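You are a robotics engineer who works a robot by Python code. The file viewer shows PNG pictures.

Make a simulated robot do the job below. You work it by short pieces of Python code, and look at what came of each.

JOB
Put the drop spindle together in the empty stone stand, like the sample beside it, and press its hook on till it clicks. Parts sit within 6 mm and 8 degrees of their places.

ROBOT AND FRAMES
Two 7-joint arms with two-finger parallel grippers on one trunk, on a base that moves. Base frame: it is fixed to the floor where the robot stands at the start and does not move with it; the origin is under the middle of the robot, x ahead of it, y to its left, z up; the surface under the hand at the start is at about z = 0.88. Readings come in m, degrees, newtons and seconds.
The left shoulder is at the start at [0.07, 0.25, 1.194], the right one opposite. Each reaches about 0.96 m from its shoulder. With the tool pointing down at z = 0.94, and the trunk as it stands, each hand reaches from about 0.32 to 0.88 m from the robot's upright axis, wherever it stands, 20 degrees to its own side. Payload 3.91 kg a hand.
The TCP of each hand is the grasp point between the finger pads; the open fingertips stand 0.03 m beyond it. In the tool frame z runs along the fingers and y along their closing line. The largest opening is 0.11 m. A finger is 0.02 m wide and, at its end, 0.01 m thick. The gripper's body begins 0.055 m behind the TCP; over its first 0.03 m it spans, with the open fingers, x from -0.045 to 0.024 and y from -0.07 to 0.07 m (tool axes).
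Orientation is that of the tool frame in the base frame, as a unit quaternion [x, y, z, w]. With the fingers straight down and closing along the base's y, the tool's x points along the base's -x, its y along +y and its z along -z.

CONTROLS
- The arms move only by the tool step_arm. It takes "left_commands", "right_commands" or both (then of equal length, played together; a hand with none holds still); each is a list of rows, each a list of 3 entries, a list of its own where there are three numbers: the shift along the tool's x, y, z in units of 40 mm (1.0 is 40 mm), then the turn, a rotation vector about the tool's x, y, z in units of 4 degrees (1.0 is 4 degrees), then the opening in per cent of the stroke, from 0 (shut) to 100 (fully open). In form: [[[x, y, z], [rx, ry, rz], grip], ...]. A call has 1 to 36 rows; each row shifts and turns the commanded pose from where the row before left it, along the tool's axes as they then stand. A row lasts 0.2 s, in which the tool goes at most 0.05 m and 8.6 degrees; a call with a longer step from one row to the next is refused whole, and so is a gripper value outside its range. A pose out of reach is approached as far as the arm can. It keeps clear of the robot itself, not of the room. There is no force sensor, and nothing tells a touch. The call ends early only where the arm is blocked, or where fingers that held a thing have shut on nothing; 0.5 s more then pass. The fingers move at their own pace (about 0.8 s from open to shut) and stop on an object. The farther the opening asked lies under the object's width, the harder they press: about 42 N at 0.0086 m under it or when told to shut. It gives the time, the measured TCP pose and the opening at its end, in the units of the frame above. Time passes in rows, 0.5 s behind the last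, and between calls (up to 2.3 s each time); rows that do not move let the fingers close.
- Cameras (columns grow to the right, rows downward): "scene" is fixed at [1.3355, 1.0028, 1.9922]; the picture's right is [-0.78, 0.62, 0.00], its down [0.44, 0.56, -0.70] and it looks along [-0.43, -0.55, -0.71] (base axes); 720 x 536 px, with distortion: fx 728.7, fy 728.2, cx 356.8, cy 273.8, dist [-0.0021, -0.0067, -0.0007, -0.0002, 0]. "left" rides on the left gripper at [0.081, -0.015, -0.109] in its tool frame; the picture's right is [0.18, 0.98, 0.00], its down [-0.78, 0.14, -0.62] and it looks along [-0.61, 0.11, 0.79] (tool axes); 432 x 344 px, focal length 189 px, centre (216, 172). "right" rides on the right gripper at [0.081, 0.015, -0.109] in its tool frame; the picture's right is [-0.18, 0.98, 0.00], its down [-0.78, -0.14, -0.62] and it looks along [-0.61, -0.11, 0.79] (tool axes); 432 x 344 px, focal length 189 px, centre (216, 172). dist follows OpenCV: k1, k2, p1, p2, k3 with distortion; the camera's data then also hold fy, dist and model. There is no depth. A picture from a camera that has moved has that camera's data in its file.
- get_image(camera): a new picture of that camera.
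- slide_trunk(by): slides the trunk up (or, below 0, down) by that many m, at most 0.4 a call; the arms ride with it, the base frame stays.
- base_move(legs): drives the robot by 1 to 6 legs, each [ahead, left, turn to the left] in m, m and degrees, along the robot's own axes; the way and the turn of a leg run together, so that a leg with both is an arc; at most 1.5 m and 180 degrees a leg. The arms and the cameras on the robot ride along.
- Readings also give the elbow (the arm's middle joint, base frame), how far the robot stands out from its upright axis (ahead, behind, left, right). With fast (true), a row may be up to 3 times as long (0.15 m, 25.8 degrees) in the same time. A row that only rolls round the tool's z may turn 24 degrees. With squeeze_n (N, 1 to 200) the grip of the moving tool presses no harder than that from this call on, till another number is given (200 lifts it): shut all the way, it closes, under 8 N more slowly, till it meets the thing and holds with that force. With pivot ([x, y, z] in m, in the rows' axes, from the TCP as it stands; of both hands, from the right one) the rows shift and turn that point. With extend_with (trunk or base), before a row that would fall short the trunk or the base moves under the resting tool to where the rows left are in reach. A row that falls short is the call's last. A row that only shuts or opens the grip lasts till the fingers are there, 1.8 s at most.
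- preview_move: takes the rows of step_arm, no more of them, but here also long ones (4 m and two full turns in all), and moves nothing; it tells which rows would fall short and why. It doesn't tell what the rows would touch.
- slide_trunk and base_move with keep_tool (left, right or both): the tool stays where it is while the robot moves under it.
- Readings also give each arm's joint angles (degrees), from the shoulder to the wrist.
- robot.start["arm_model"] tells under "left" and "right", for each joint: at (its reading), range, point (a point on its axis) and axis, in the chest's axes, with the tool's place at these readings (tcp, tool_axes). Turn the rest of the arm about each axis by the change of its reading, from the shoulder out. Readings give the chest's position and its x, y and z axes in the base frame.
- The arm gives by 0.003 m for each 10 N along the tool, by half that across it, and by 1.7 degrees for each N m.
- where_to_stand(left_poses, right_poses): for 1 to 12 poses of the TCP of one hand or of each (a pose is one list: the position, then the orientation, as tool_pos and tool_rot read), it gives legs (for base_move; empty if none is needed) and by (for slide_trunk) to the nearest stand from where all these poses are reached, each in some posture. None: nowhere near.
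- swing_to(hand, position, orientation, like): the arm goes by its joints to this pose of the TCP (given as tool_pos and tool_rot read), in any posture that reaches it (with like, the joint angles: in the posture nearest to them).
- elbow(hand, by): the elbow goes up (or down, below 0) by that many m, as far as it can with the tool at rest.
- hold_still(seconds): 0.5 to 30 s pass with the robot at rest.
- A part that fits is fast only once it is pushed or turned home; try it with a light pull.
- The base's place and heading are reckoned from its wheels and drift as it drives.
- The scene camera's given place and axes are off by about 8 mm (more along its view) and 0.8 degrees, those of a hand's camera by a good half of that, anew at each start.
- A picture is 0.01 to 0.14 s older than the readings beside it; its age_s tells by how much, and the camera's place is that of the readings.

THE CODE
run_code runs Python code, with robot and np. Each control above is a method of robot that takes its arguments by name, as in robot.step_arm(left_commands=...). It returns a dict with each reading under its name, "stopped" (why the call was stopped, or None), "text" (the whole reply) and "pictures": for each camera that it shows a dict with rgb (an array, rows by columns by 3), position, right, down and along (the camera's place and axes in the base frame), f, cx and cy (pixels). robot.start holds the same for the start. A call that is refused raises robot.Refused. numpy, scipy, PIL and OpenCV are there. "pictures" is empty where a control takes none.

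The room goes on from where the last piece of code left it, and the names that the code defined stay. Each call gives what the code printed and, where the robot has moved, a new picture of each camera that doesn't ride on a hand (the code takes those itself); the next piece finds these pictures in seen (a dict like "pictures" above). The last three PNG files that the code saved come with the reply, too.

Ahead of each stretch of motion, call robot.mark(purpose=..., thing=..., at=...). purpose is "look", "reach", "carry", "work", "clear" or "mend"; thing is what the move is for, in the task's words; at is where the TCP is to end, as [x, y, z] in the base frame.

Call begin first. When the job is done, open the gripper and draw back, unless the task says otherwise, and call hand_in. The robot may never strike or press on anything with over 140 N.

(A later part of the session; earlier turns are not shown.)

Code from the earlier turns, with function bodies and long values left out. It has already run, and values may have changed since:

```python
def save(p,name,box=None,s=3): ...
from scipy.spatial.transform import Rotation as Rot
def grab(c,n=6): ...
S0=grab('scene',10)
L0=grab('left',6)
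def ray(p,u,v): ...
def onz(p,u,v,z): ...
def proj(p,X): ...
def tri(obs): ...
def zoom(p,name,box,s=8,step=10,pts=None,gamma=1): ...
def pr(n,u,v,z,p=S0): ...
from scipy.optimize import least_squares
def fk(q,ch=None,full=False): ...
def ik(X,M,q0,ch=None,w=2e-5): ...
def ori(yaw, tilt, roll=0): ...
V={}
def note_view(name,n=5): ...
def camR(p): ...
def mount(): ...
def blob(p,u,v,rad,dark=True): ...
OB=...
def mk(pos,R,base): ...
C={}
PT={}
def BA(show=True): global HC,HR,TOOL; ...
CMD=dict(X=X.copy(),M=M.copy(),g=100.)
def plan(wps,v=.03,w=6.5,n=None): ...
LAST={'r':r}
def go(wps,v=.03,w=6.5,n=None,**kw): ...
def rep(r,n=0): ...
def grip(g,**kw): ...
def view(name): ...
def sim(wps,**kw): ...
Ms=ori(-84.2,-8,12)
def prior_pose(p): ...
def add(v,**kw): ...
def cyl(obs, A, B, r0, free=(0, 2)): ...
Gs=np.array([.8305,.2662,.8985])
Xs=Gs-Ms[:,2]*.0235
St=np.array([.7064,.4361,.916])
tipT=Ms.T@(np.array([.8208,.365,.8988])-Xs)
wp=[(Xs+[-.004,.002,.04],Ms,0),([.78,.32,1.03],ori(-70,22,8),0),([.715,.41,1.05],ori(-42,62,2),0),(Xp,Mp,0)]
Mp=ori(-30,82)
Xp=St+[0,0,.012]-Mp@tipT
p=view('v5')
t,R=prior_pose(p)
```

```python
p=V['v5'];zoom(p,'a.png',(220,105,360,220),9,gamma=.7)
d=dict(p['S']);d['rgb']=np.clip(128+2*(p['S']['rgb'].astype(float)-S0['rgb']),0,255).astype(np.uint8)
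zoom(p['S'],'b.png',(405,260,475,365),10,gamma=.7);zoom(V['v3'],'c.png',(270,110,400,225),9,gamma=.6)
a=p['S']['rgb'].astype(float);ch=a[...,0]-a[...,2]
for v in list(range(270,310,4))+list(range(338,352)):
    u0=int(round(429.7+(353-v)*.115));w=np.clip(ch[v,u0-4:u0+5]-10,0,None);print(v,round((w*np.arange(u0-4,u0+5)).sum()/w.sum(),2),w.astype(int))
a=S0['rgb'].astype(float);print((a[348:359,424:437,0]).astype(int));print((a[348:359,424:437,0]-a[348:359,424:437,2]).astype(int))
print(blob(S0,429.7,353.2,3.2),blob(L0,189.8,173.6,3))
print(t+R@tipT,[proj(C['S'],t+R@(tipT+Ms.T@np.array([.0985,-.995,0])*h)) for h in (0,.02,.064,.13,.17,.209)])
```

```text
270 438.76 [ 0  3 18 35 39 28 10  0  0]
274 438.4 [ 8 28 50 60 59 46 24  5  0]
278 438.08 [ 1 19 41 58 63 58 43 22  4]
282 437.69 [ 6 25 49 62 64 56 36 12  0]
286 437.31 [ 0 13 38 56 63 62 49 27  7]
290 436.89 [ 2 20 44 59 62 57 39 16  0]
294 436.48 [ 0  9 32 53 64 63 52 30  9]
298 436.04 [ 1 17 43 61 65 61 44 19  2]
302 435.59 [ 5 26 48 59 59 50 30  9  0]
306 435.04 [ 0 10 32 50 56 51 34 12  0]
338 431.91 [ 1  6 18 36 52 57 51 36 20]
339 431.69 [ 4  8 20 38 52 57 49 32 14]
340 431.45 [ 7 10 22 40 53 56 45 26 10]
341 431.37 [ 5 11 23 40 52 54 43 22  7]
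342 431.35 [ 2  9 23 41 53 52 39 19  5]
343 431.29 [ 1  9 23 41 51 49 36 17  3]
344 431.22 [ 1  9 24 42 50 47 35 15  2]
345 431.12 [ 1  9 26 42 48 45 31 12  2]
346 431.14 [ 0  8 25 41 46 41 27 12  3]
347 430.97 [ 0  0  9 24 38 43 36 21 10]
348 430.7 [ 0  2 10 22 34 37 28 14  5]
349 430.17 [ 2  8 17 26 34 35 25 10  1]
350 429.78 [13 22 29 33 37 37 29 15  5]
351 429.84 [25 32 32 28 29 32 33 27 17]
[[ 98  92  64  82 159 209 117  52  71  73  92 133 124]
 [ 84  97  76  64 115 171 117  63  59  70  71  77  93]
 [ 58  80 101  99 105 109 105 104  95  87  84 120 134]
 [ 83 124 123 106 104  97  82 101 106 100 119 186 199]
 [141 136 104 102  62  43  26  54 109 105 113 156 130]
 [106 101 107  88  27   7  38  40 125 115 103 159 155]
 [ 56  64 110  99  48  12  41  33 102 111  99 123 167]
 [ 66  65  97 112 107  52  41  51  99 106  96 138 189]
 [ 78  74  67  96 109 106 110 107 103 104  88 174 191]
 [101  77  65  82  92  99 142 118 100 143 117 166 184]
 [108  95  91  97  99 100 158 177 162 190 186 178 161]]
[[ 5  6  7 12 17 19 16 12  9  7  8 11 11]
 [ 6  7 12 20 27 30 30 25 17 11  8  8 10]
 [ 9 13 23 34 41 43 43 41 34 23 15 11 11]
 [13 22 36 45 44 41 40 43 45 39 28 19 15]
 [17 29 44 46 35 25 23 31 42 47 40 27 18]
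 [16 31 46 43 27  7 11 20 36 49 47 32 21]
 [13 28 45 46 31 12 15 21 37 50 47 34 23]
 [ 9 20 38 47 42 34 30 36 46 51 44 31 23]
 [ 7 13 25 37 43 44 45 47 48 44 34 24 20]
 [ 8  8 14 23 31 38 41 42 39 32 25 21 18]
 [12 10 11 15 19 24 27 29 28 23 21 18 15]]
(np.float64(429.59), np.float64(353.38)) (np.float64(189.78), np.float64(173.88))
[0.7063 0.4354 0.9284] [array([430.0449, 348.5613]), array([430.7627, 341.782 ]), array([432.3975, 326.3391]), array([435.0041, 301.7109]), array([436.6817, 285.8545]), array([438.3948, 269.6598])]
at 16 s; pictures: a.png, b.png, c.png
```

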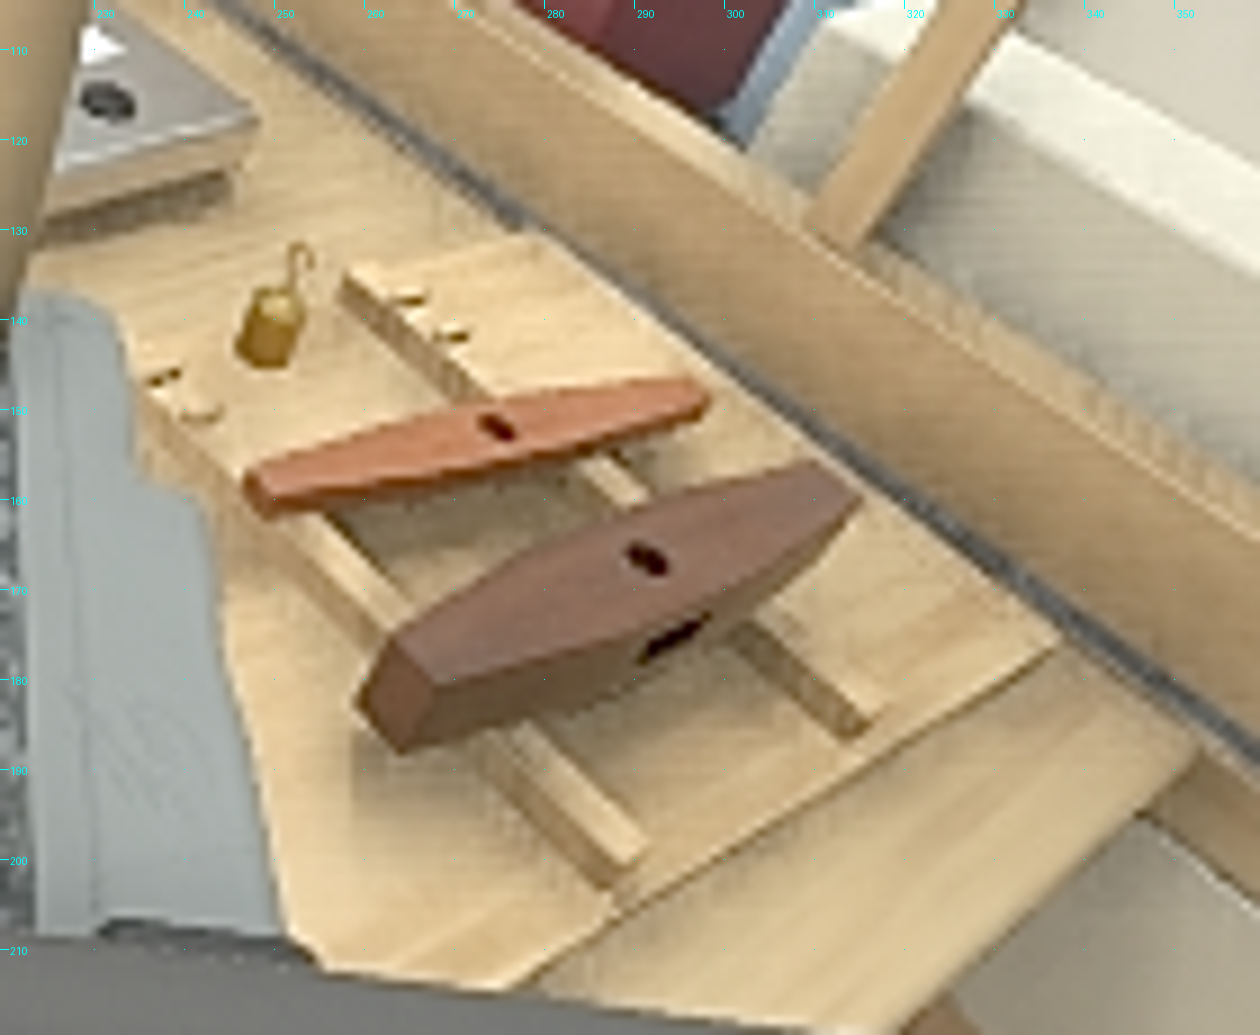

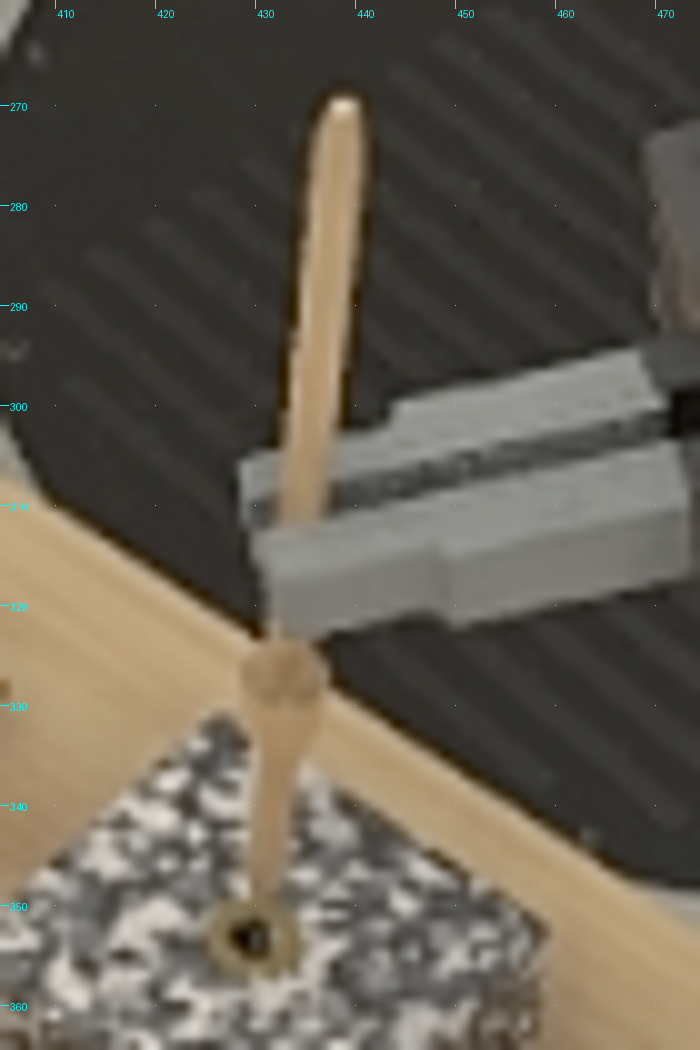

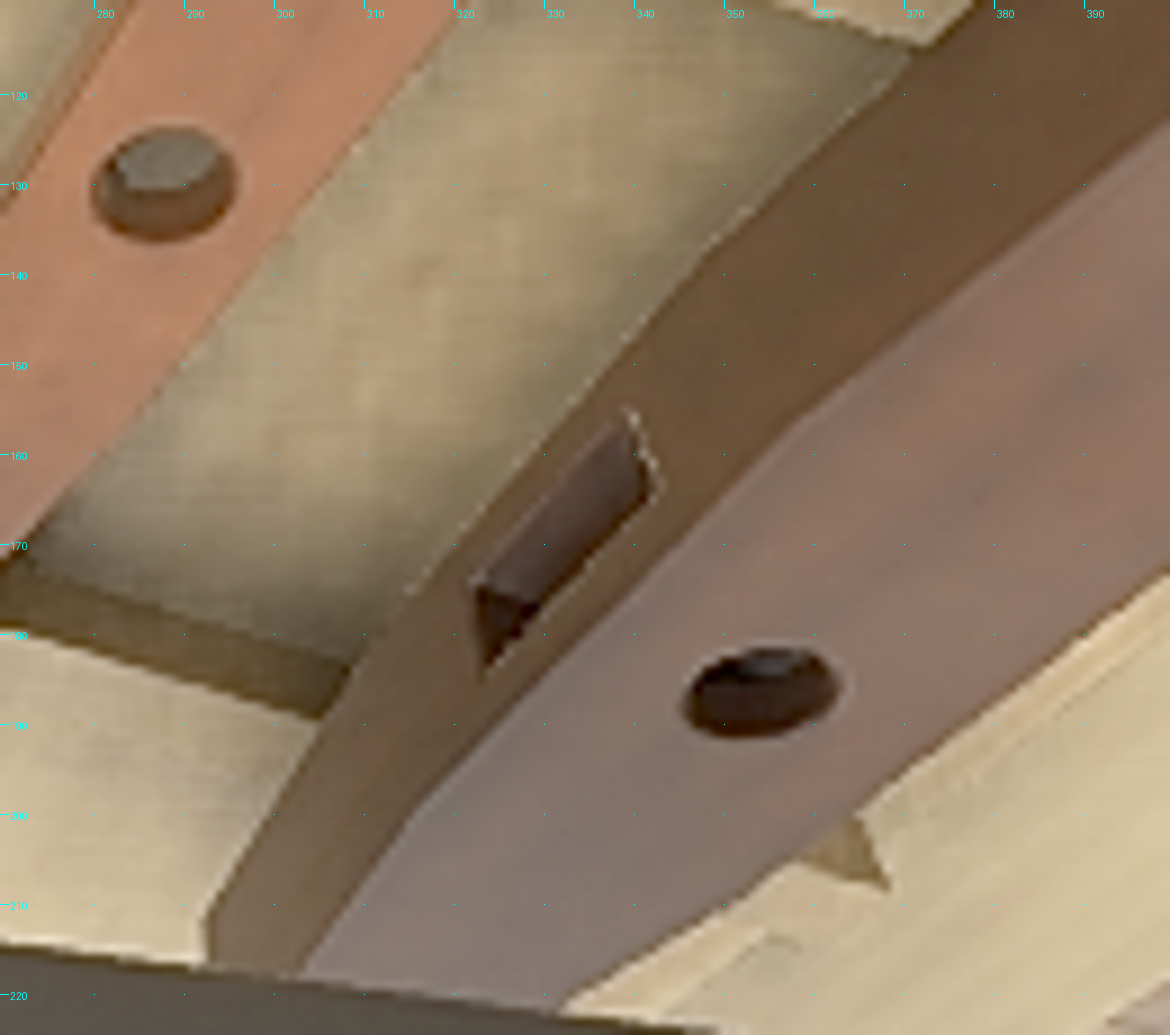

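```python
add('v3',Khole=(354.1,186.5),Nhole=(287.7,130),button=blob(V['v3'],*proj(mk(prior_pose(V['v3'])[0]+Ms@HC,Ms@HR,L0),PT['button']),22),r2a=(368.5,208.5),Kb2p=(292.3,211.5),cap=(199.2,121.8),sh_bulb=(206.5,181.3),
 sl1=(339,155.5),sl2=(342.3,163.6),sl3=(323.5,184.3),sl4=(322,174.5))
add('v2',sl1=(320,122.7),sl2=(322.5,129),sl3=(308,149.8),sl4=(307,143))
add('v5',Khole=blob(V['v5'],291.4,166.6,3.6),Nhole=blob(V['v5'],274.8,152,3),button=(231.4,115.8),K2p=(263.7,175),K2m=(268,180.5),K1p=(310.3,155.3),K1m=(315.3,159.3),Kb2p=(259,182.8),N1p=(296,146),N1m=(298.8,148.3),N2p=(247.3,156.6),N2m=(249.8,159.7),cap=(250.4,138.8),r1d=(257.5,135.3),r1b=(314.5,182.8))
OB['stand']=dict(S=(429.7,353.35),v0=(189.78,173.8))
add('S',wc1=(408.5,475.3),wc2=(142.5,442.5));add('v5',wc1=(41,151.7),wc2=(183,69.3))
V4=V.pop('v4')
BA()
t3,R3=TOOL['v3'];t4,R4=prior_pose(V4);t5,R5=TOOL['v5']
for n in ['sh_top','sh_bulb','sh_bot']:
    a=R4.T@(PT[n]-t3);a[1]=0;w=t5+R5@a;print(n,a,w,proj(C['S'],w))
```

```text
cost 46.83232738395402 hand [-0.0043  0.003   0.0069  0.003  -0.0017 -0.0013] [0.0006 0.0004 0.0009 0.0025 0.0015 0.0024] scene [-0.0014 -0.0006  0.0042 -0.0084  0.0042  0.0109] f 0.0006244635916262497 0.0028583290930757296
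v0 [ 0.     -0.      0.     -0.0002 -0.      0.0003]
v1 [ 0.0004 -0.0009 -0.0004 -0.0004 -0.0012  0.0002]
v2 [ 0.0001  0.      0.0001 -0.      0.0005  0.0008]
v3 [-0.0005  0.0005  0.0003 -0.0001  0.0004 -0.001 ]
v5 [-0.      0.0003 -0.      0.0002  0.0002 -0.0001]
Khole [0.7397 0.2389 0.9159] 0.0006 {'S': [0.1, -0.0], 'v1': [0.1, -0.0], 'v2': [-0.0, -0.1], 'v3': [-0.0, 0.1], 'v5': [-0.1, -0.1]}
Nhole [0.7913 0.2262 0.9028] 0.0006 {'S': [0.1, 0.0], 'v1': [-0.0, -0.1], 'v2': [-0.1, 0.1], 'v3': [0.1, -0.1], 'v5': [0.0, 0.0]}
button [0.9327 0.2418 0.9006] 0.0007 {'S': [-0.0, 0.1], 'v1': [-0.1, -0.1], 'v2': [0.1, 0.0], 'v3': [0.0, 0.0], 'v5': [0.0, -0.1]}
N1p [0.7937 0.1612 0.9018] 0.0012 {'S': [-0.2, -0.1], 'v1': [0.0, 0.1], 'v5': [-0.0, 0.0]}
N1m [0.7841 0.1619 0.903 ] 0.0012 {'S': [0.1, 0.1], 'v1': [-0.2, -0.0], 'v5': [0.4, 0.1]}
N2p [0.7981 0.2909 0.9024] 0.0009 {'S': [-0.3, -0.1], 'v1': [0.3, 0.1], 'v5': [-0.4, -0.1]}
N2m [0.7888 0.2902 0.9016] 0.0008 {'S': [-0.2, 0.3], 'v1': [0.1, -0.4], 'v2': [-0.2, 0.4], 'v5': [0.2, 0.3]}
K1p [0.7514 0.1753 0.9161] 0.0009 {'S': [0.1, -0.1], 'v1': [-0.2, 0.3], 'v2': [0.2, -0.1], 'v5': [-0.4, -0.1]}
K1m [0.7381 0.1742 0.9158] 0.0008 {'S': [-0.2, 0.0], 'v1': [-0.4, 0.0], 'v0': [0.0, 0.0], 'v2': [0.2, 0.1], 'v5': [0.1, 0.4]}
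K2p [0.7417 0.3033 0.9158] 0.0007 {'S': [-0.1, -0.2], 'v1': [0.5, 0.0], 'v0': [0.1, 0.1], 'v2': [0.0, -0.1], 'v5': [-0.9, -0.3]}
K2m [0.7282 0.3029 0.9158] 0.0007 {'S': [-0.3, -0.0], 'v1': [-0.3, 0.2], 'v2': [0.1, -0.0], 'v5': [0.3, 0.2]}
T2 [0.6823 0.3422 0.8835] 0.0008 {'S': [0.4, -0.2], 'v1': [-0.2, -0.0], 'v0': [-0.3, -0.1], 'v2': [-0.2, -0.1]}
T1 [0.8505 0.3583 0.8856] 0.001 {'S': [0.1, -0.0], 'v1': [-0.1, -0.1]}
r1a [0.7029 0.1884 0.8942] 0.0012 {'S': [-0.2, 0.2], 'v1': [0.1, 0.1], 'v0': [0.0, 0.1]}
r1b [0.7023 0.1978 0.8958] 0.0009 {'S': [-0.2, -0.4], 'v1': [-0.3, -0.2], 'v2': [-0.2, 0.1], 'v5': [1.4, 0.6]}
r1c [0.8604 0.2044 0.894 ] 0.0011 {'S': [0.1, -0.1], 'v1': [0.1, 0.2], 'v2': [-0.1, -0.1]}
r1d [0.8597 0.2137 0.8934] 0.001 {'S': [0.2, 0.2], 'v1': [0.1, 0.3], 'v2': [-0.0, -0.2], 'v5': [0.2, -0.6]}
r2c [0.8526 0.2831 0.8958] 0.0009 {'S': [-0.1, -0.1], 'v1': [-0.0, 0.2], 'v2': [0.0, -0.1]}
r2d [0.8517 0.2924 0.8955] 0.0011 {'S': [0.2, 0.0], 'v1': [-0.1, -0.1]}
stand [0.707  0.4358 0.9158] 0.0013 {'S': [0.0, 0.0], 'v0': [-0.0, 0.0]}
st1 [0.6626 0.4701 0.9147] 0.0013 {'S': [0.2, 0.1], 'v0': [-0.2, 0.1]}
st2 [0.7519 0.4026 0.9135] 0.0013 {'S': [-0.3, -0.2], 'v0': [0.5, -0.1]}
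sh_top [0.8422 0.1561 0.8975] 0.0032 {'S': [-0.1, -0.0], 'v1': [0.0, 0.0]}
sh_bot [0.8212 0.3644 0.9002] 0.0016 {'S': [0.4, 0.0], 'v1': [-0.1, -0.4], 'v2': [-0.1, 0.2]}
sh_bulb [0.8272 0.3009 0.9005] 0.0014 {'S': [-0.1, 0.4], 'v1': [0.1, -0.4], 'v2': [0.2, 0.0], 'v3': [-0.1, 0.3]}
cap [0.8468 0.2458 0.8987] 0.0013 {'S': [0.0, 0.0], 'v1': [-0.3, 0.1], 'v2': [0.3, 0.4], 'v3': [-0.0, -0.4], 'v5': [0.1, -0.3]}
r2a [0.6942 0.2688 0.8944] 0.0009 {'v2': [0.3, 0.2], 'S': [-0.3, 0.3], 'v3': [-0.1, -0.0]}
Kb1p [0.7514 0.175  0.897 ] 0.0016 {'v2': [0.0, 0.0], 'S': [-0.2, 0.1]}
Kb2p [0.7415 0.3032 0.896 ] 0.0006 {'v2': [0.1, 0.2], 'S': [-0.1, 0.1], 'v3': [0.1, -0.1], 'v5': [-0.2, -0.1]}
hook [0.8462 0.2441 0.9202] 0.0012 {'v2': [-0.4, 0.0], 'v1': [0.6, -0.0]}
sl1 [0.7552 0.2287 0.9049] 0.0021 {'v3': [0.0, -0.0], 'v2': [-0.0, 0.0]}
sl2 [0.7525 0.2307 0.9093] 0.0019 {'v3': [0.0, -0.0], 'v2': [-0.0, 0.0]}
sl3 [0.7505 0.2509 0.9091] 0.002 {'v3': [-0.2, 0.1], 'v2': [0.3, -0.1]}
sl4 [0.7503 0.2505 0.8994] 0.0024 {'v3': [-0.4, 0.2], 'v2': [0.5, -0.2]}
wc1 [0.8991 0.5925 0.9035] 0.001 {'S': [0.1, 0.0], 'v5': [0.0, -0.0]}
wc2 [1.2094 0.2562 0.8987] 0.0018 {'S': [-0.1, -0.3], 'v5': [-0.7, 0.3]}
[ 0.5  0.4  1.2  0.8 -0.1 -1.1 -0.7  1.2 -0.4 -0.3  1.1 -0.8 -0.3 -0.9 -0.8  1.1 -0.6 -0.6]
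sh_top [0.1099 0.     0.0092] [0.7082 0.4346 1.1385] [437.8377 269.9199]
sh_bulb [-0.0345  0.      0.0272] [0.7055 0.4358 0.993 ] [433.2101 326.4182]
sh_bot [-0.0976  0.      0.0368] [0.7059 0.4355 0.9292] [430.5178 348.5129]
at 16 s; pictures: none, as the robot has not moved
```

```python
go([(Xp+[.0007,-.0003,-.008],Mp,0),(Xp+[.0007,-.0003,-.024],Mp,0)],v=.007)
p=view('v6');zoom(p['S'],'a.png',(395,265,475,395),8,gamma=.7)
def diff(a,b,name,box=None,s=3):
    im=np.dstack([a['rgb'].mean(2),b['rgb'].mean(2),b['rgb'].mean(2)]).astype(np.uint8);save({'rgb':im},name,box,s)
diff(V['v5'],p,'b.png',(150,0,300,220),5)
```

```text
rows 6 stopped None pos [0.687, 0.447, 1.007] err mm [0.1 0.  0.5] rot err [-0.06  0.25  0.09] w 0.0065 q [20.8, 62.2, -20.4, 93.3, -60.2, 21.3, -56.3] chest [0.0043, 0.002, 1.1945]
at 17 s; pictures: scene, a.png, b.png
```

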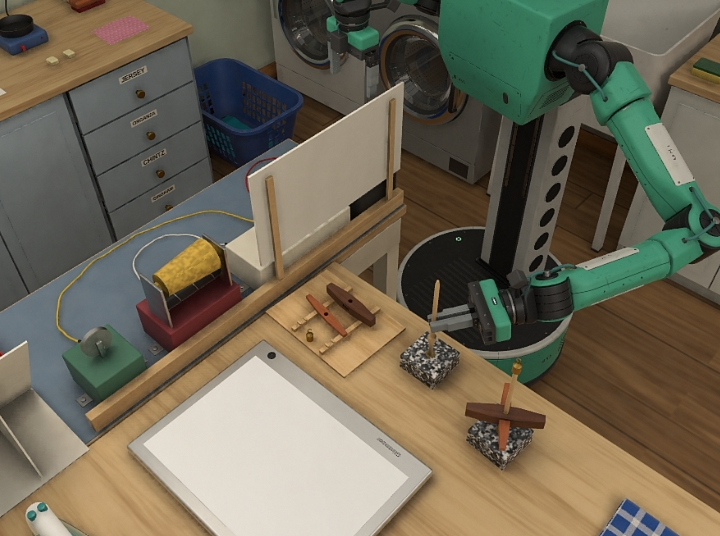

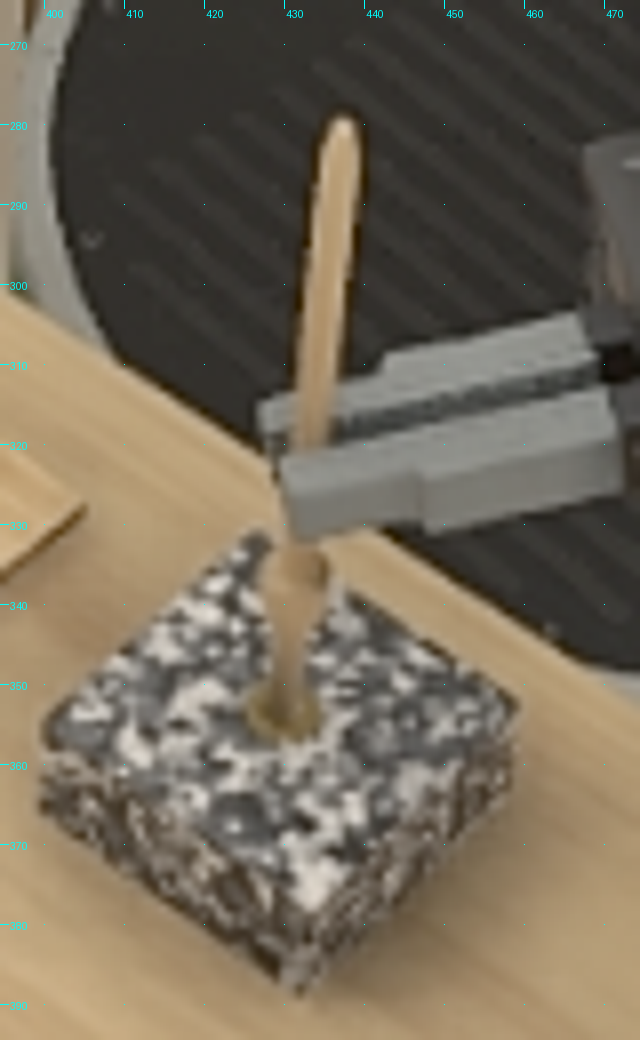

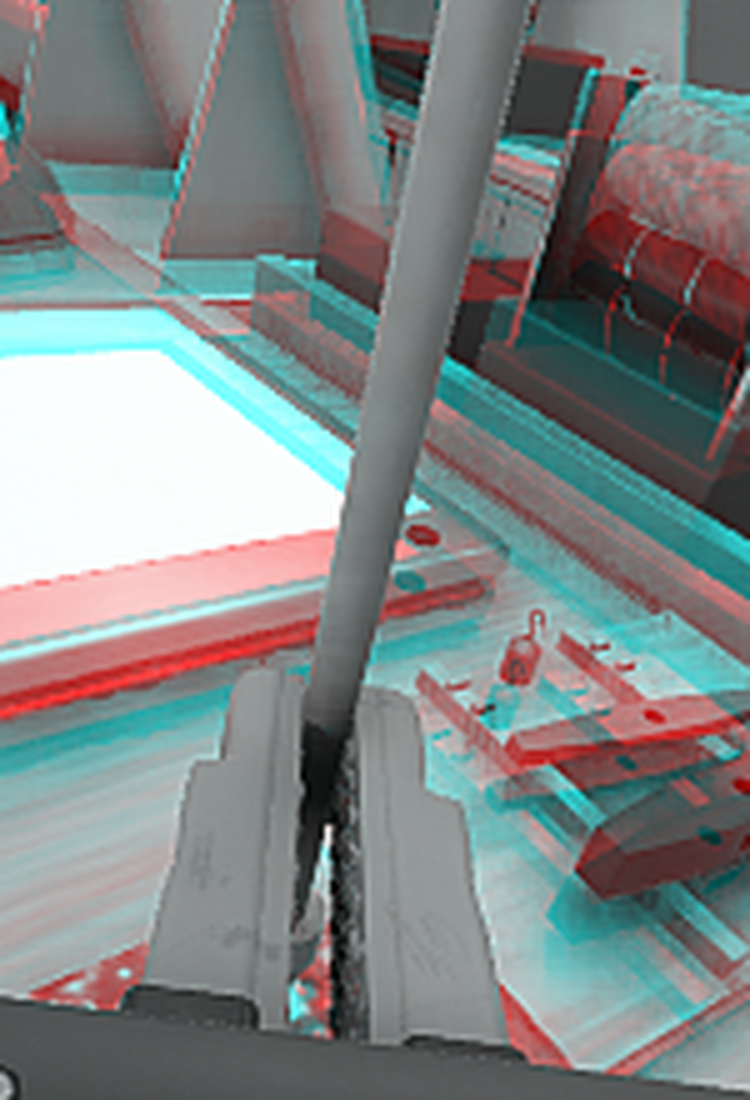

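```python
robot.mark(purpose='work',thing='spindle shaft',at=(Xp+[.0009,-.0005,-.046]).tolist())
go([(Xp+[.0009,-.0005,-.046],Mp,0)],v=.007)
p=view('v7');zoom(p['S'],'a.png',(395,265,475,395),8,gamma=.7);print(prior_pose(p)[0]-CMD['X'],p['position']-V['v6']['position'])
diff(V['v5'],p,'b.png',(150,0,300,220),5)
```

```text
rows 6 stopped None pos [0.6869, 0.447, 0.9885] err mm [-0.2  0.2  4. ] rot err [-0.2  -0.31  0.1 ] w 0.0065 q [18.7, 59.6, -18.2, 91.8, -59.1, 22.3, -60.2] chest [0.003, 0.0003, 1.1942]
[-0.0003 -0.0001  0.0046] [-0.002  -0.0001 -0.0185]
at 19 s; pictures: scene, a.png, b.png
```

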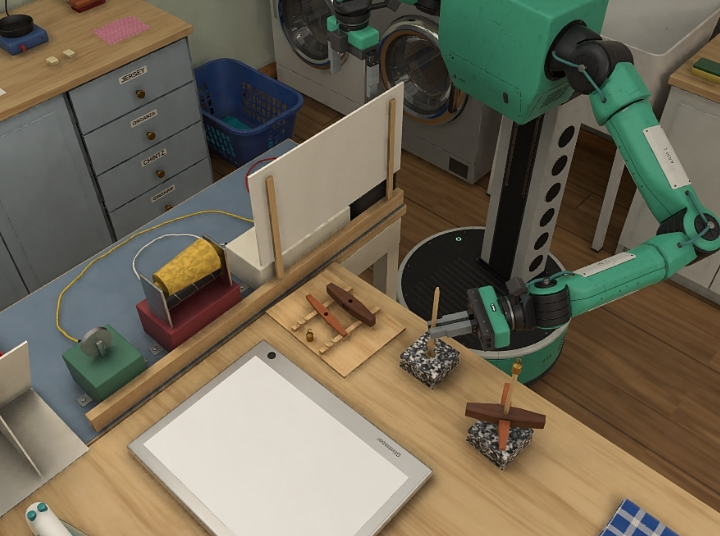

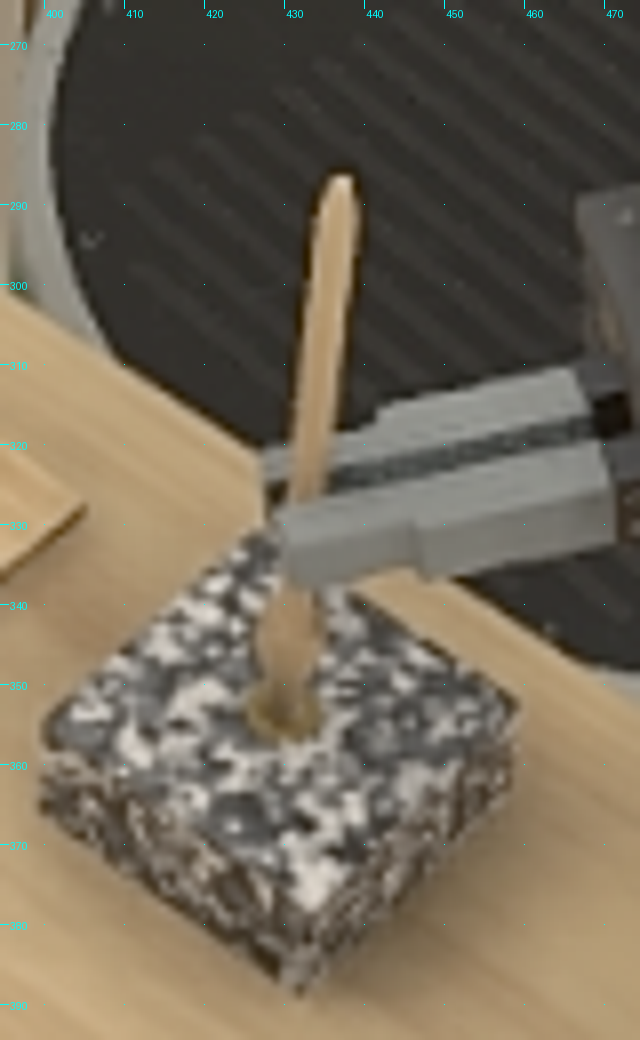

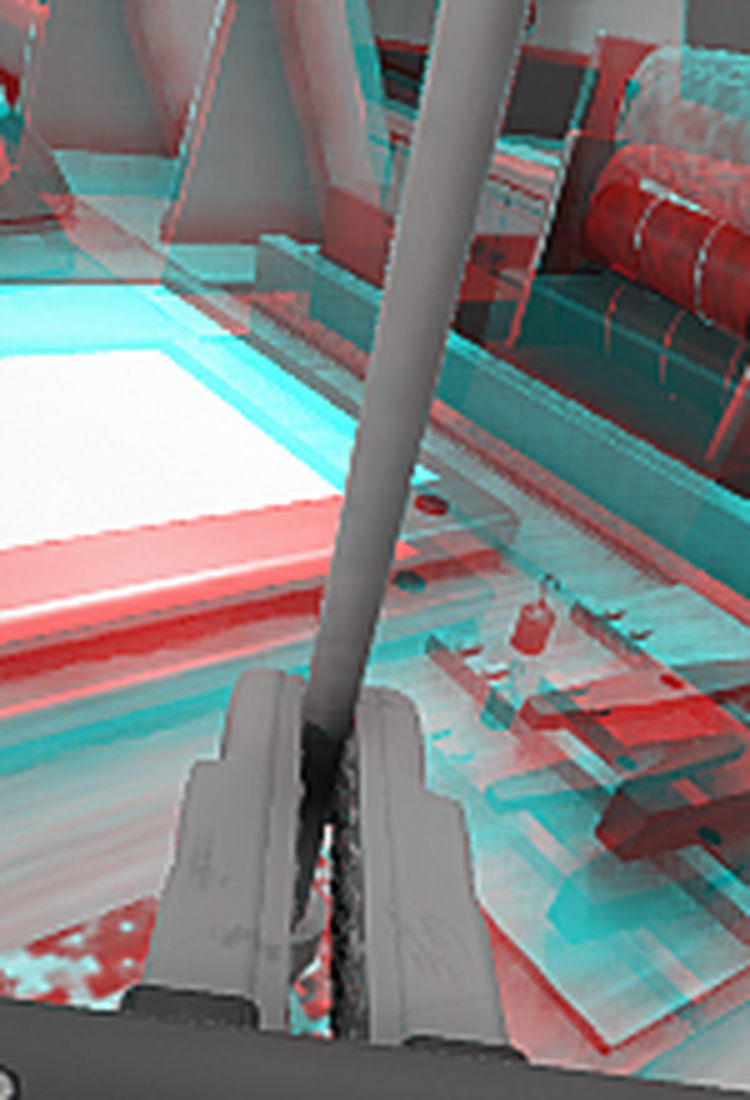

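```python
from scipy.ndimage import map_coordinates, gaussian_filter
def hcam(t,R,p):
    c=mk(t+R@HC,R@HR,p);c.update(cx=215.5,cy=171.5,f=C['T']['f']);return c
def cam_of(v): return C[v] if v in C else hcam(*prior_pose(V[v]),V[v])
def arm_edges(L,we,wc,sc,H,rh,slot=None):
    # local frame: x along, y across, z up, origin at the centre of the top face; gives points, tangents, normals of both faces
    P=np.array([(-L/2,-we/2),(-sc,-wc/2),(sc,-wc/2),(L/2,-we/2),(L/2,we/2),(sc,wc/2),(-sc,wc/2),(-L/2,we/2)]);E=[]
    def seg(a,b,n1,n2,n):
        a=np.array(a,float);b=np.array(b,float)
        for s in (np.arange(n)+1)/(n+1): E.append(np.r_[a+(b-a)*s,(b-a)/np.linalg.norm(b-a),n1,n2])
    for i in range(8):
        a,b=P[i],P[(i+1)%8];n=np.array([b[1]-a[1],a[0]-b[0],0]);n/=np.linalg.norm(n);k=4 if i in(3,7) else 10
        seg([*a,0],[*b,0],[0,0,1],n,k);seg([*a,-H],[*b,-H],n,n,k)
    for th in np.arange(16)*np.pi/8: E.append(np.r_[rh*np.cos(th),rh*np.sin(th),0,-np.sin(th),np.cos(th),0,0,0,1,0,0,1])
    if slot:
        w,z1,z2=slot
        for sg in(-1,1):
            y=sg*wc/2;n=[0,sg,0]
            seg([-w/2,y,-z1],[w/2,y,-z1],n,n,7);seg([-w/2,y,-z2],[w/2,y,-z2],n,n,7);seg([-w/2,y,-z1],[-w/2,y,-z2],n,n,3);seg([w/2,y,-z1],[w/2,y,-z2],n,n,3)
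    return np.array(E)
def projN(c,X):
    d=X-c['position'];z=d@c['along'];x=d@c['right']/z;y=d@c['down']/z
    if 'dist' in c:
        k1,k2,p1,p2,k3=c['dist'];r2=x*x+y*y;k=1+k1*r2+k2*r2*r2
        x,y=x*k+2*p1*x*y+p2*(r2+2*x*x), y*k+p1*(r2+2*y*y)+2*p2*x*y
    return np.c_[c['cx']+c['f']*x,c['cy']+c.get('fy',c['f'])*y]
def world(E,t,R): return np.c_[E[:,:3]@R.T+t,E[:,3:6]@R.T,E[:,6:9]@R.T,E[:,9:12]@R.T]
def find(c,W,rng=2.,mask=None,thr=5):
    to=c['position']-W[:,:3];to/=np.linalg.norm(to,axis=1)[:,None]
    a1=(to*W[:,6:9]).sum(1);a2=(to*W[:,9:12]).sum(1)
    vis=(a1>.12)&((a2>.12)|(a2<0.02))
    uv=projN(c,W[:,:3]);tg=projN(c,W[:,:3]+1e-4*W[:,3:6])-uv;tg/=np.linalg.norm(tg,axis=1)[:,None];nr=np.c_[-tg[:,1],tg[:,0]]
    h,w=c['rgb'].shape[:2];vis&=(uv[:,0]>4)&(uv[:,0]<w-5)&(uv[:,1]>4)&(uv[:,1]<h-5)
    if 'dist' not in c: vis&=uv[:,1]<178+.118*uv[:,0]
    if mask is not None: vis&=mask(uv,W)
    ss=np.arange(-rng-.5,rng+.51,.1);Q=uv[:,None]+nr[:,None]*ss[None,:,None]
    im=gaussian_filter(c['rgb'].astype(float)@[.3,.59,.11],.5)
    pr=np.mean([map_coordinates(im,[(Q+o*tg[:,None])[...,1],(Q+o*tg[:,None])[...,0]],order=3,mode='nearest') for o in(-.7,0,.7)],0)
    g=np.abs(pr[:,10:]-pr[:,:-10]);k=g.argmax(1);vis&=(g.max(1)>thr)&(k>0)&(k<g.shape[1]-1)
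    i=np.where(vis)[0];return i,(uv+nr*ss[5:-5][k][:,None])[i],nr[i]
def Rz(a): return Rot.from_euler('z',a,degrees=True).as_matrix()
def RV(v): return Rot.from_rotvec(v).as_matrix()
vs=['v1','v2','v3','v5','v6','v7']
base={v:(TOOL[v] if v in TOOL else prior_pose(V[v])) for v in vs}
x0=np.r_[.7397,.2389,.9159,np.radians(94.4), .129,.0136,.029,.022,.020,.0046,.021,.0052,.0148, .7913,.2262,.9028,np.radians(88), .129,.0097,.0175,.02,.007,.0046, np.zeros(6*len(vs))]
def build(x):
    K=world(arm_edges(*x[4:10],slot=tuple(x[10:13])),x[:3],RV([0,0,x[3]]));N=world(arm_edges(*x[17:23]),x[13:16],RV([0,0,x[16]]))
    cs={v:hcam(base[v][0]+x[23+6*i:26+6*i],RV(x[26+6*i:29+6*i])@base[v][1],V[v]) for i,v in enumerate(vs)}
    return np.r_[K,N],cs
x=x0.copy()
fm=lambda uv,W:~((uv[:,1]>130)&(uv[:,0]<243+(uv[:,1]-140)*.35))
for rng in(2.5,2,1.3,1.):
    W,cs=build(x);F={v:find(cs[v],W,rng,None if v=='v1' else fm) for v in vs}
    def f(x):
        W,cs=build(x)
        return np.concatenate([((projN(cs[v],W[F[v][0],:3])-F[v][1])*F[v][2]).sum(1)/.3 for v in vs]+[x[23:]/np.tile([.0004]*3+[.0012]*3,len(vs)),[(x[2]-x[8]-x[15]+x[21])/.0001]])
    s=least_squares(f,x,x_scale=.001,loss='cauchy');x=s.x;print(len(s.fun),np.median(np.abs(s.fun)))
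print('K',x[:3],np.degrees(x[3]),x[4:13]*1000);print('N',x[13:16],np.degrees(x[16]),x[17:23]*1000);print(x[23:].reshape(-1,6)*1000)
XF=x.copy();W,cs=build(x)
zoom(V['v3'],'a.png',(240,80,400,225),8,gamma=.6,pts=projN(cs['v3'],W[F['v3'][0],:3]))
zoom(V['v7'],'b.png',(230,100,370,200),9,gamma=.6,pts=projN(cs['v7'],W[F['v7'][0],:3]))
# camera housing in tool frame
def f(a): return np.concatenate([proj(C['S'],TOOL[v][0]+TOOL[v][1]@a)-uv for v,uv in [('v1',(330.5,209.5)),('v2',(286.3,242)),('v5',(521,267))]])
s=least_squares(f,[.09,-.015,-.12]);print(s.x,s.fun)
```

```text
1121 0.4973158179296494
1184 0.4459590699992749
1209 0.39031868659837854
1186 0.3729696773812131
K [0.7396 0.2389 0.9162] 94.06434155380123 [128.6785  13.6277  25.4572  19.8713  20.1104   4.4638  19.1729   5.8305  14.463 ]
N [0.7912 0.2262 0.9032] 87.81066315535271 [128.4951   9.255   17.1997  20.7712   7.6066   4.5623]
[[-0.0431 -0.0494 -0.9689 -0.0821  0.1886 -0.3868]
 [-0.0132  0.1959 -0.0042 -6.2523  0.2202 -0.6733]
 [ 0.16   -0.1306  0.3124 -8.6412 -0.2447  0.0129]
 [ 0.0501  0.0138  0.0326 -1.0418 -0.3829  0.2806]
 [-0.0151 -0.0604 -0.065  -0.0272 -0.4983  0.3812]
 [-0.1283  0.055  -0.0178  0.1097 -0.5371  0.0931]]
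[ 0.0892 -0.0166 -0.1241] [ 0.0692 -0.629  -0.1156 -1.0781 -1.0535  1.1233]
at 19 s; pictures: a.png, b.png
```

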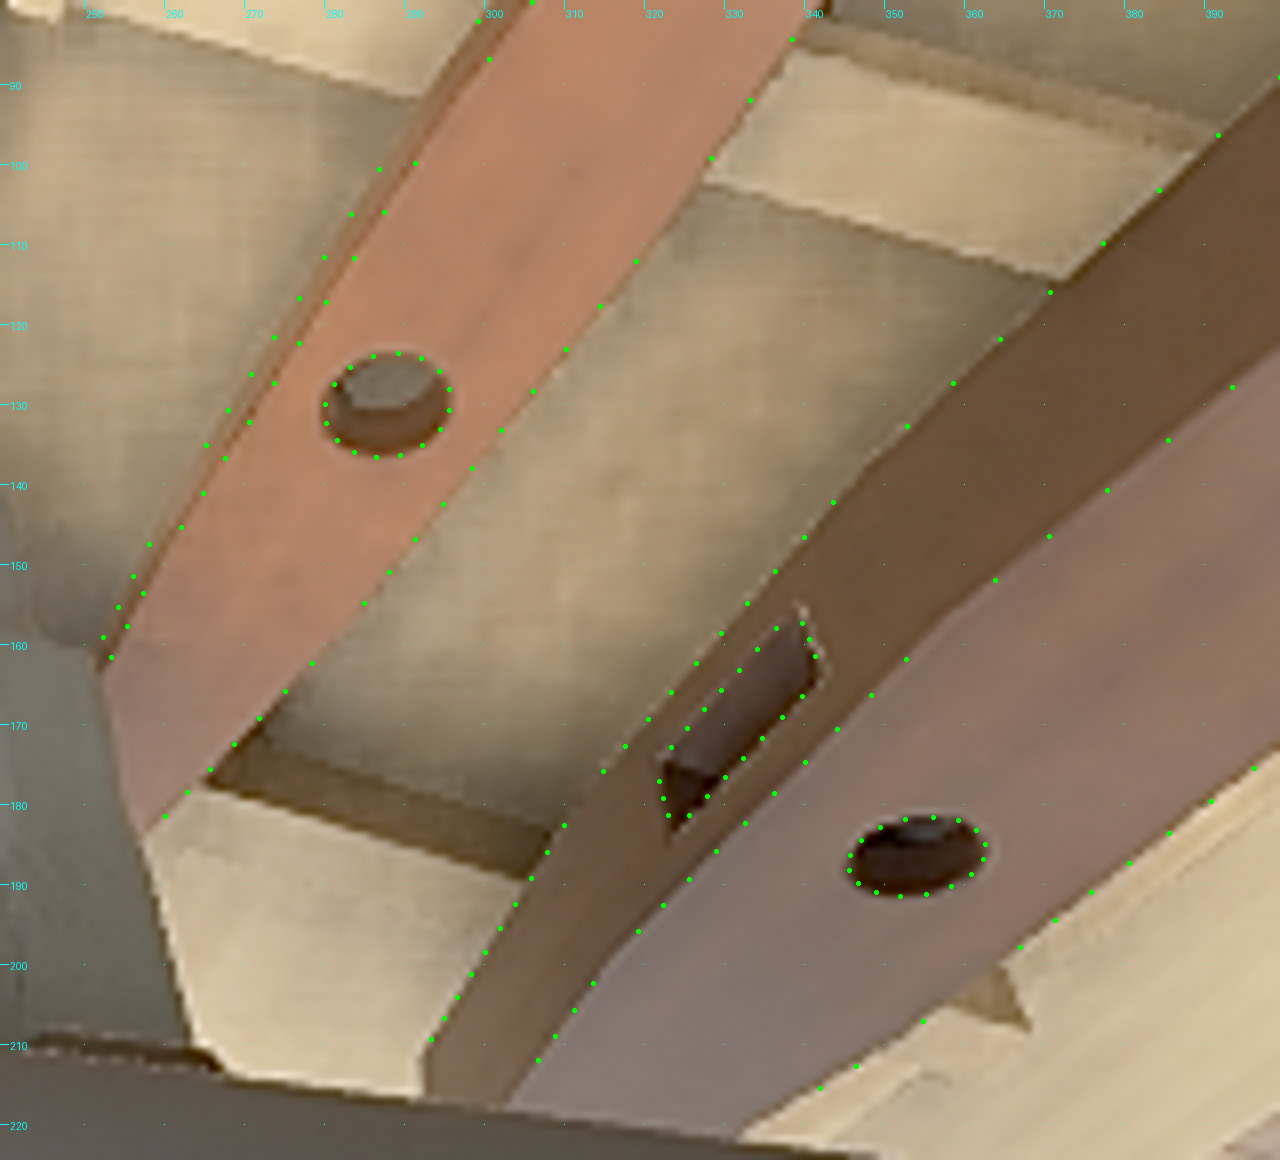

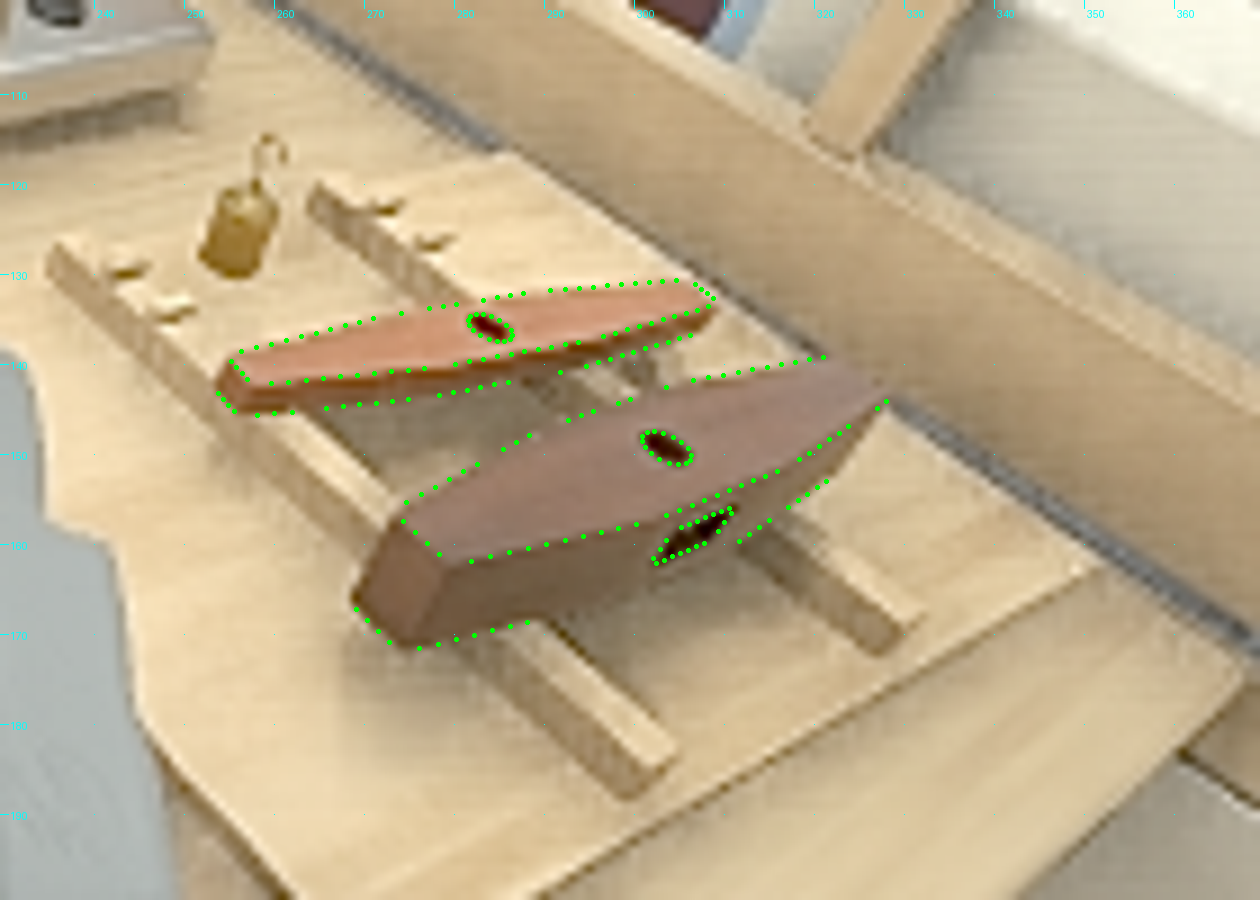

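```python
SH=np.array([[.707,.4358,z] for z in np.linspace(.95,1.097,16)])
def boxd(P,c,h): return np.linalg.norm(np.maximum(np.abs(P-c)-h,0),axis=1).min()
def segd(P,a,b):
    s=np.clip((P-a)@(b-a)/((b-a)@(b-a)),0,1);return np.linalg.norm(P-a-s[:,None]*(b-a),axis=1).min()
def clear(q,X,M,P=SH):
    pts=fk(q,None,True)[2];L=(P-X)@M
    return dict(fore=segd(P,pts[3],pts[5])-.04,wrist=segd(P,X-M[:,2]*.12,X-M[:,2]*.195)-.052,body=boxd(L,[-.015,0,-.085],[.045,.07,.03]),fing=boxd(L,[0,0,-.012],[.011,.03,.043]),cam=boxd(L,[.089,-.016,-.124],[.017,.015,.017]))
def sim(wps,P=SH,**kw):
    rows,Xi,Mi=plan(wps,**kw);q=np.array(LAST['r']['left_joint angles'])
    for i,(a,b) in enumerate(zip(Xi,Mi)):
        q,e=ik(a,b,q)
        if i%2==0 or i==len(rows)-1: print(i,a.round(3),np.round(q),round(e,4),{k:int(1000*v) for k,v in clear(q,a,b,P).items()})
    print(robot.preview_move(left_commands=rows)['text'])
Mn=ori(-92.2,28);dn=Rz(-92.2)[:,0]
Nc=np.array([.7912,.2262,.9028])
FC=np.array([.0105,0,.03])
Xn=Nc-dn*.0165+[0,0,-.0058]-Mn@FC;print(Xn)
X7=CMD['X']
wp=[(X7+[0,0,.004],Mp,27),(X7-Mp[:,2]*.04+[0,0,.006],Mp,27),([.655,.385,1.01],ori(-28,68),27),([.70,.28,1.01],ori(-48,42),27),([.765,.255,.985],ori(-80,29),27),(Xn+[0,0,.04],Mn,27)]
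sim(wp+[(Xn,Mn,27)])
```

```text
[0.7927 0.266  0.9186]
0 [0.684 0.449 0.991] [ 19.  60. -18.  92. -59.  23. -60.] 0.0 {'fore': 174, 'wrist': 93, 'body': 76, 'fing': 0, 'cam': 118}
2 [0.653 0.458 1.   ] [ 12.  65. -14.  97. -57.  21. -58.] 0.0 {'fore': 205, 'wrist': 124, 'body': 107, 'fing': 25, 'cam': 148}
4 [0.655 0.39  1.01 ] [  25.   67.  -27.  106. -105.   27.   -6.] 0.0 {'fore': 172, 'wrist': 99, 'body': 65, 'fing': 35, 'cam': 104}
6 [0.664 0.34  1.01 ] [  35.   61.  -32.  106. -109.   44.   -3.] 0.0 {'fore': 140, 'wrist': 83, 'body': 37, 'fing': 73, 'cam': 87}
8 [0.685 0.297 1.01 ] [  47.   53.  -39.   99. -104.   60.  -11.] 0.0 {'fore': 101, 'wrist': 67, 'body': 48, 'fing': 92, 'cam': 104}
10 [0.706 0.276 1.01 ] [  55.   46.  -43.   90. -100.   71.  -21.] 0.0 {'fore': 77, 'wrist': 56, 'body': 31, 'fing': 107, 'cam': 131}
12 [0.729 0.263 1.003] [ 61.  40. -46.  79. -97.  80. -35.] 0.0 {'fore': 61, 'wrist': 50, 'body': 48, 'fing': 126, 'cam': 159}
14 [0.754 0.256 0.991] [ 66.  34. -49.  67. -96.  86. -51.] 0.0 {'fore': 48, 'wrist': 55, 'body': 76, 'fing': 148, 'cam': 184}
16 [0.785 0.262 0.972] [ 72.  27. -52.  47. -95.  92. -73.] 0.0 {'fore': 36, 'wrist': 69, 'body': 68, 'fing': 146, 'cam': 191}
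18 [0.793 0.266 0.932] [ 71.  23. -53.  39. -96.  90. -82.] 0.0 {'fore': 30, 'wrist': 66, 'body': 63, 'fing': 144, 'cam': 188}
19 [0.793 0.266 0.919] [ 71.  23. -53.  38. -96.  89. -83.] 0.0 {'fore': 31, 'wrist': 66, 'body': 63, 'fing': 144, 'cam': 188}
every row is in reach
at 19 s; pictures: scene
```

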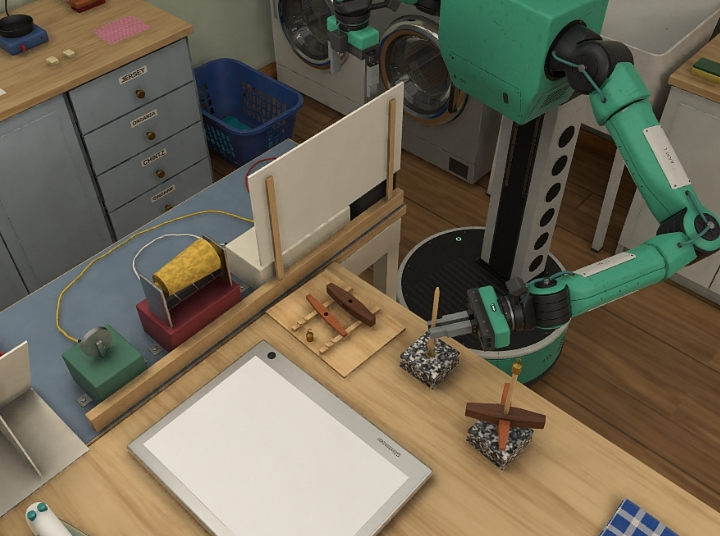

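```python
robot.mark(purpose='clear',thing='spindle shaft',at=(X7-Mp[:,2]*.04).tolist())
grip(27)
robot.mark(purpose='reach',thing='thin cross arm of the spindle',at=Xn.tolist())
go([(X7-Mp[:,2]*.04+[0,0,.006],Mp,27),([.645,.385,1.01],ori(-27,68),27),([.69,.27,1.01],ori(-44,42),27),([.765,.25,.985],ori(-78,29),27),(Xn+[0,0,.035],Mn,27)])
p=view('v8');save(p,'a.png');zoom(p['S'],'b.png',(280,210,490,400),5,gamma=.8);print(clear(LAST['r']['left_joint angles'],CMD['X'],CMD['M']))
```

```text
rows 0 stopped None pos [0.6866, 0.4468, 0.9841] err mm [-0.5  0.  -0.4] rot err [0.02 0.23 0.  ] w 0.0293 q [18.7, 59.8, -18.8, 91.9, -59.4, 22.1, -59.9] chest [0.0043, 0.0016, 1.1928]
rows 19 stopped None pos [0.7945, 0.2659, 0.9527] err mm [ 1.8 -0.1 -0.9] rot err [-0.15  0.12 -0.  ] w 0.0293 q [74.1, 25.9, -58.9, 42.3, -89.7, 89.7, -79.8] chest [0.0062, 0.002, 1.1932]
{'fore': np.float64(0.03113538389403333), 'wrist': np.float64(0.07014842926263973), 'body': np.float64(0.06341696112777341), 'fing': np.float64(0.14486598824693966), 'cam': np.float64(0.1889790838396101)}
at 24 s; pictures: scene, a.png, b.png
```

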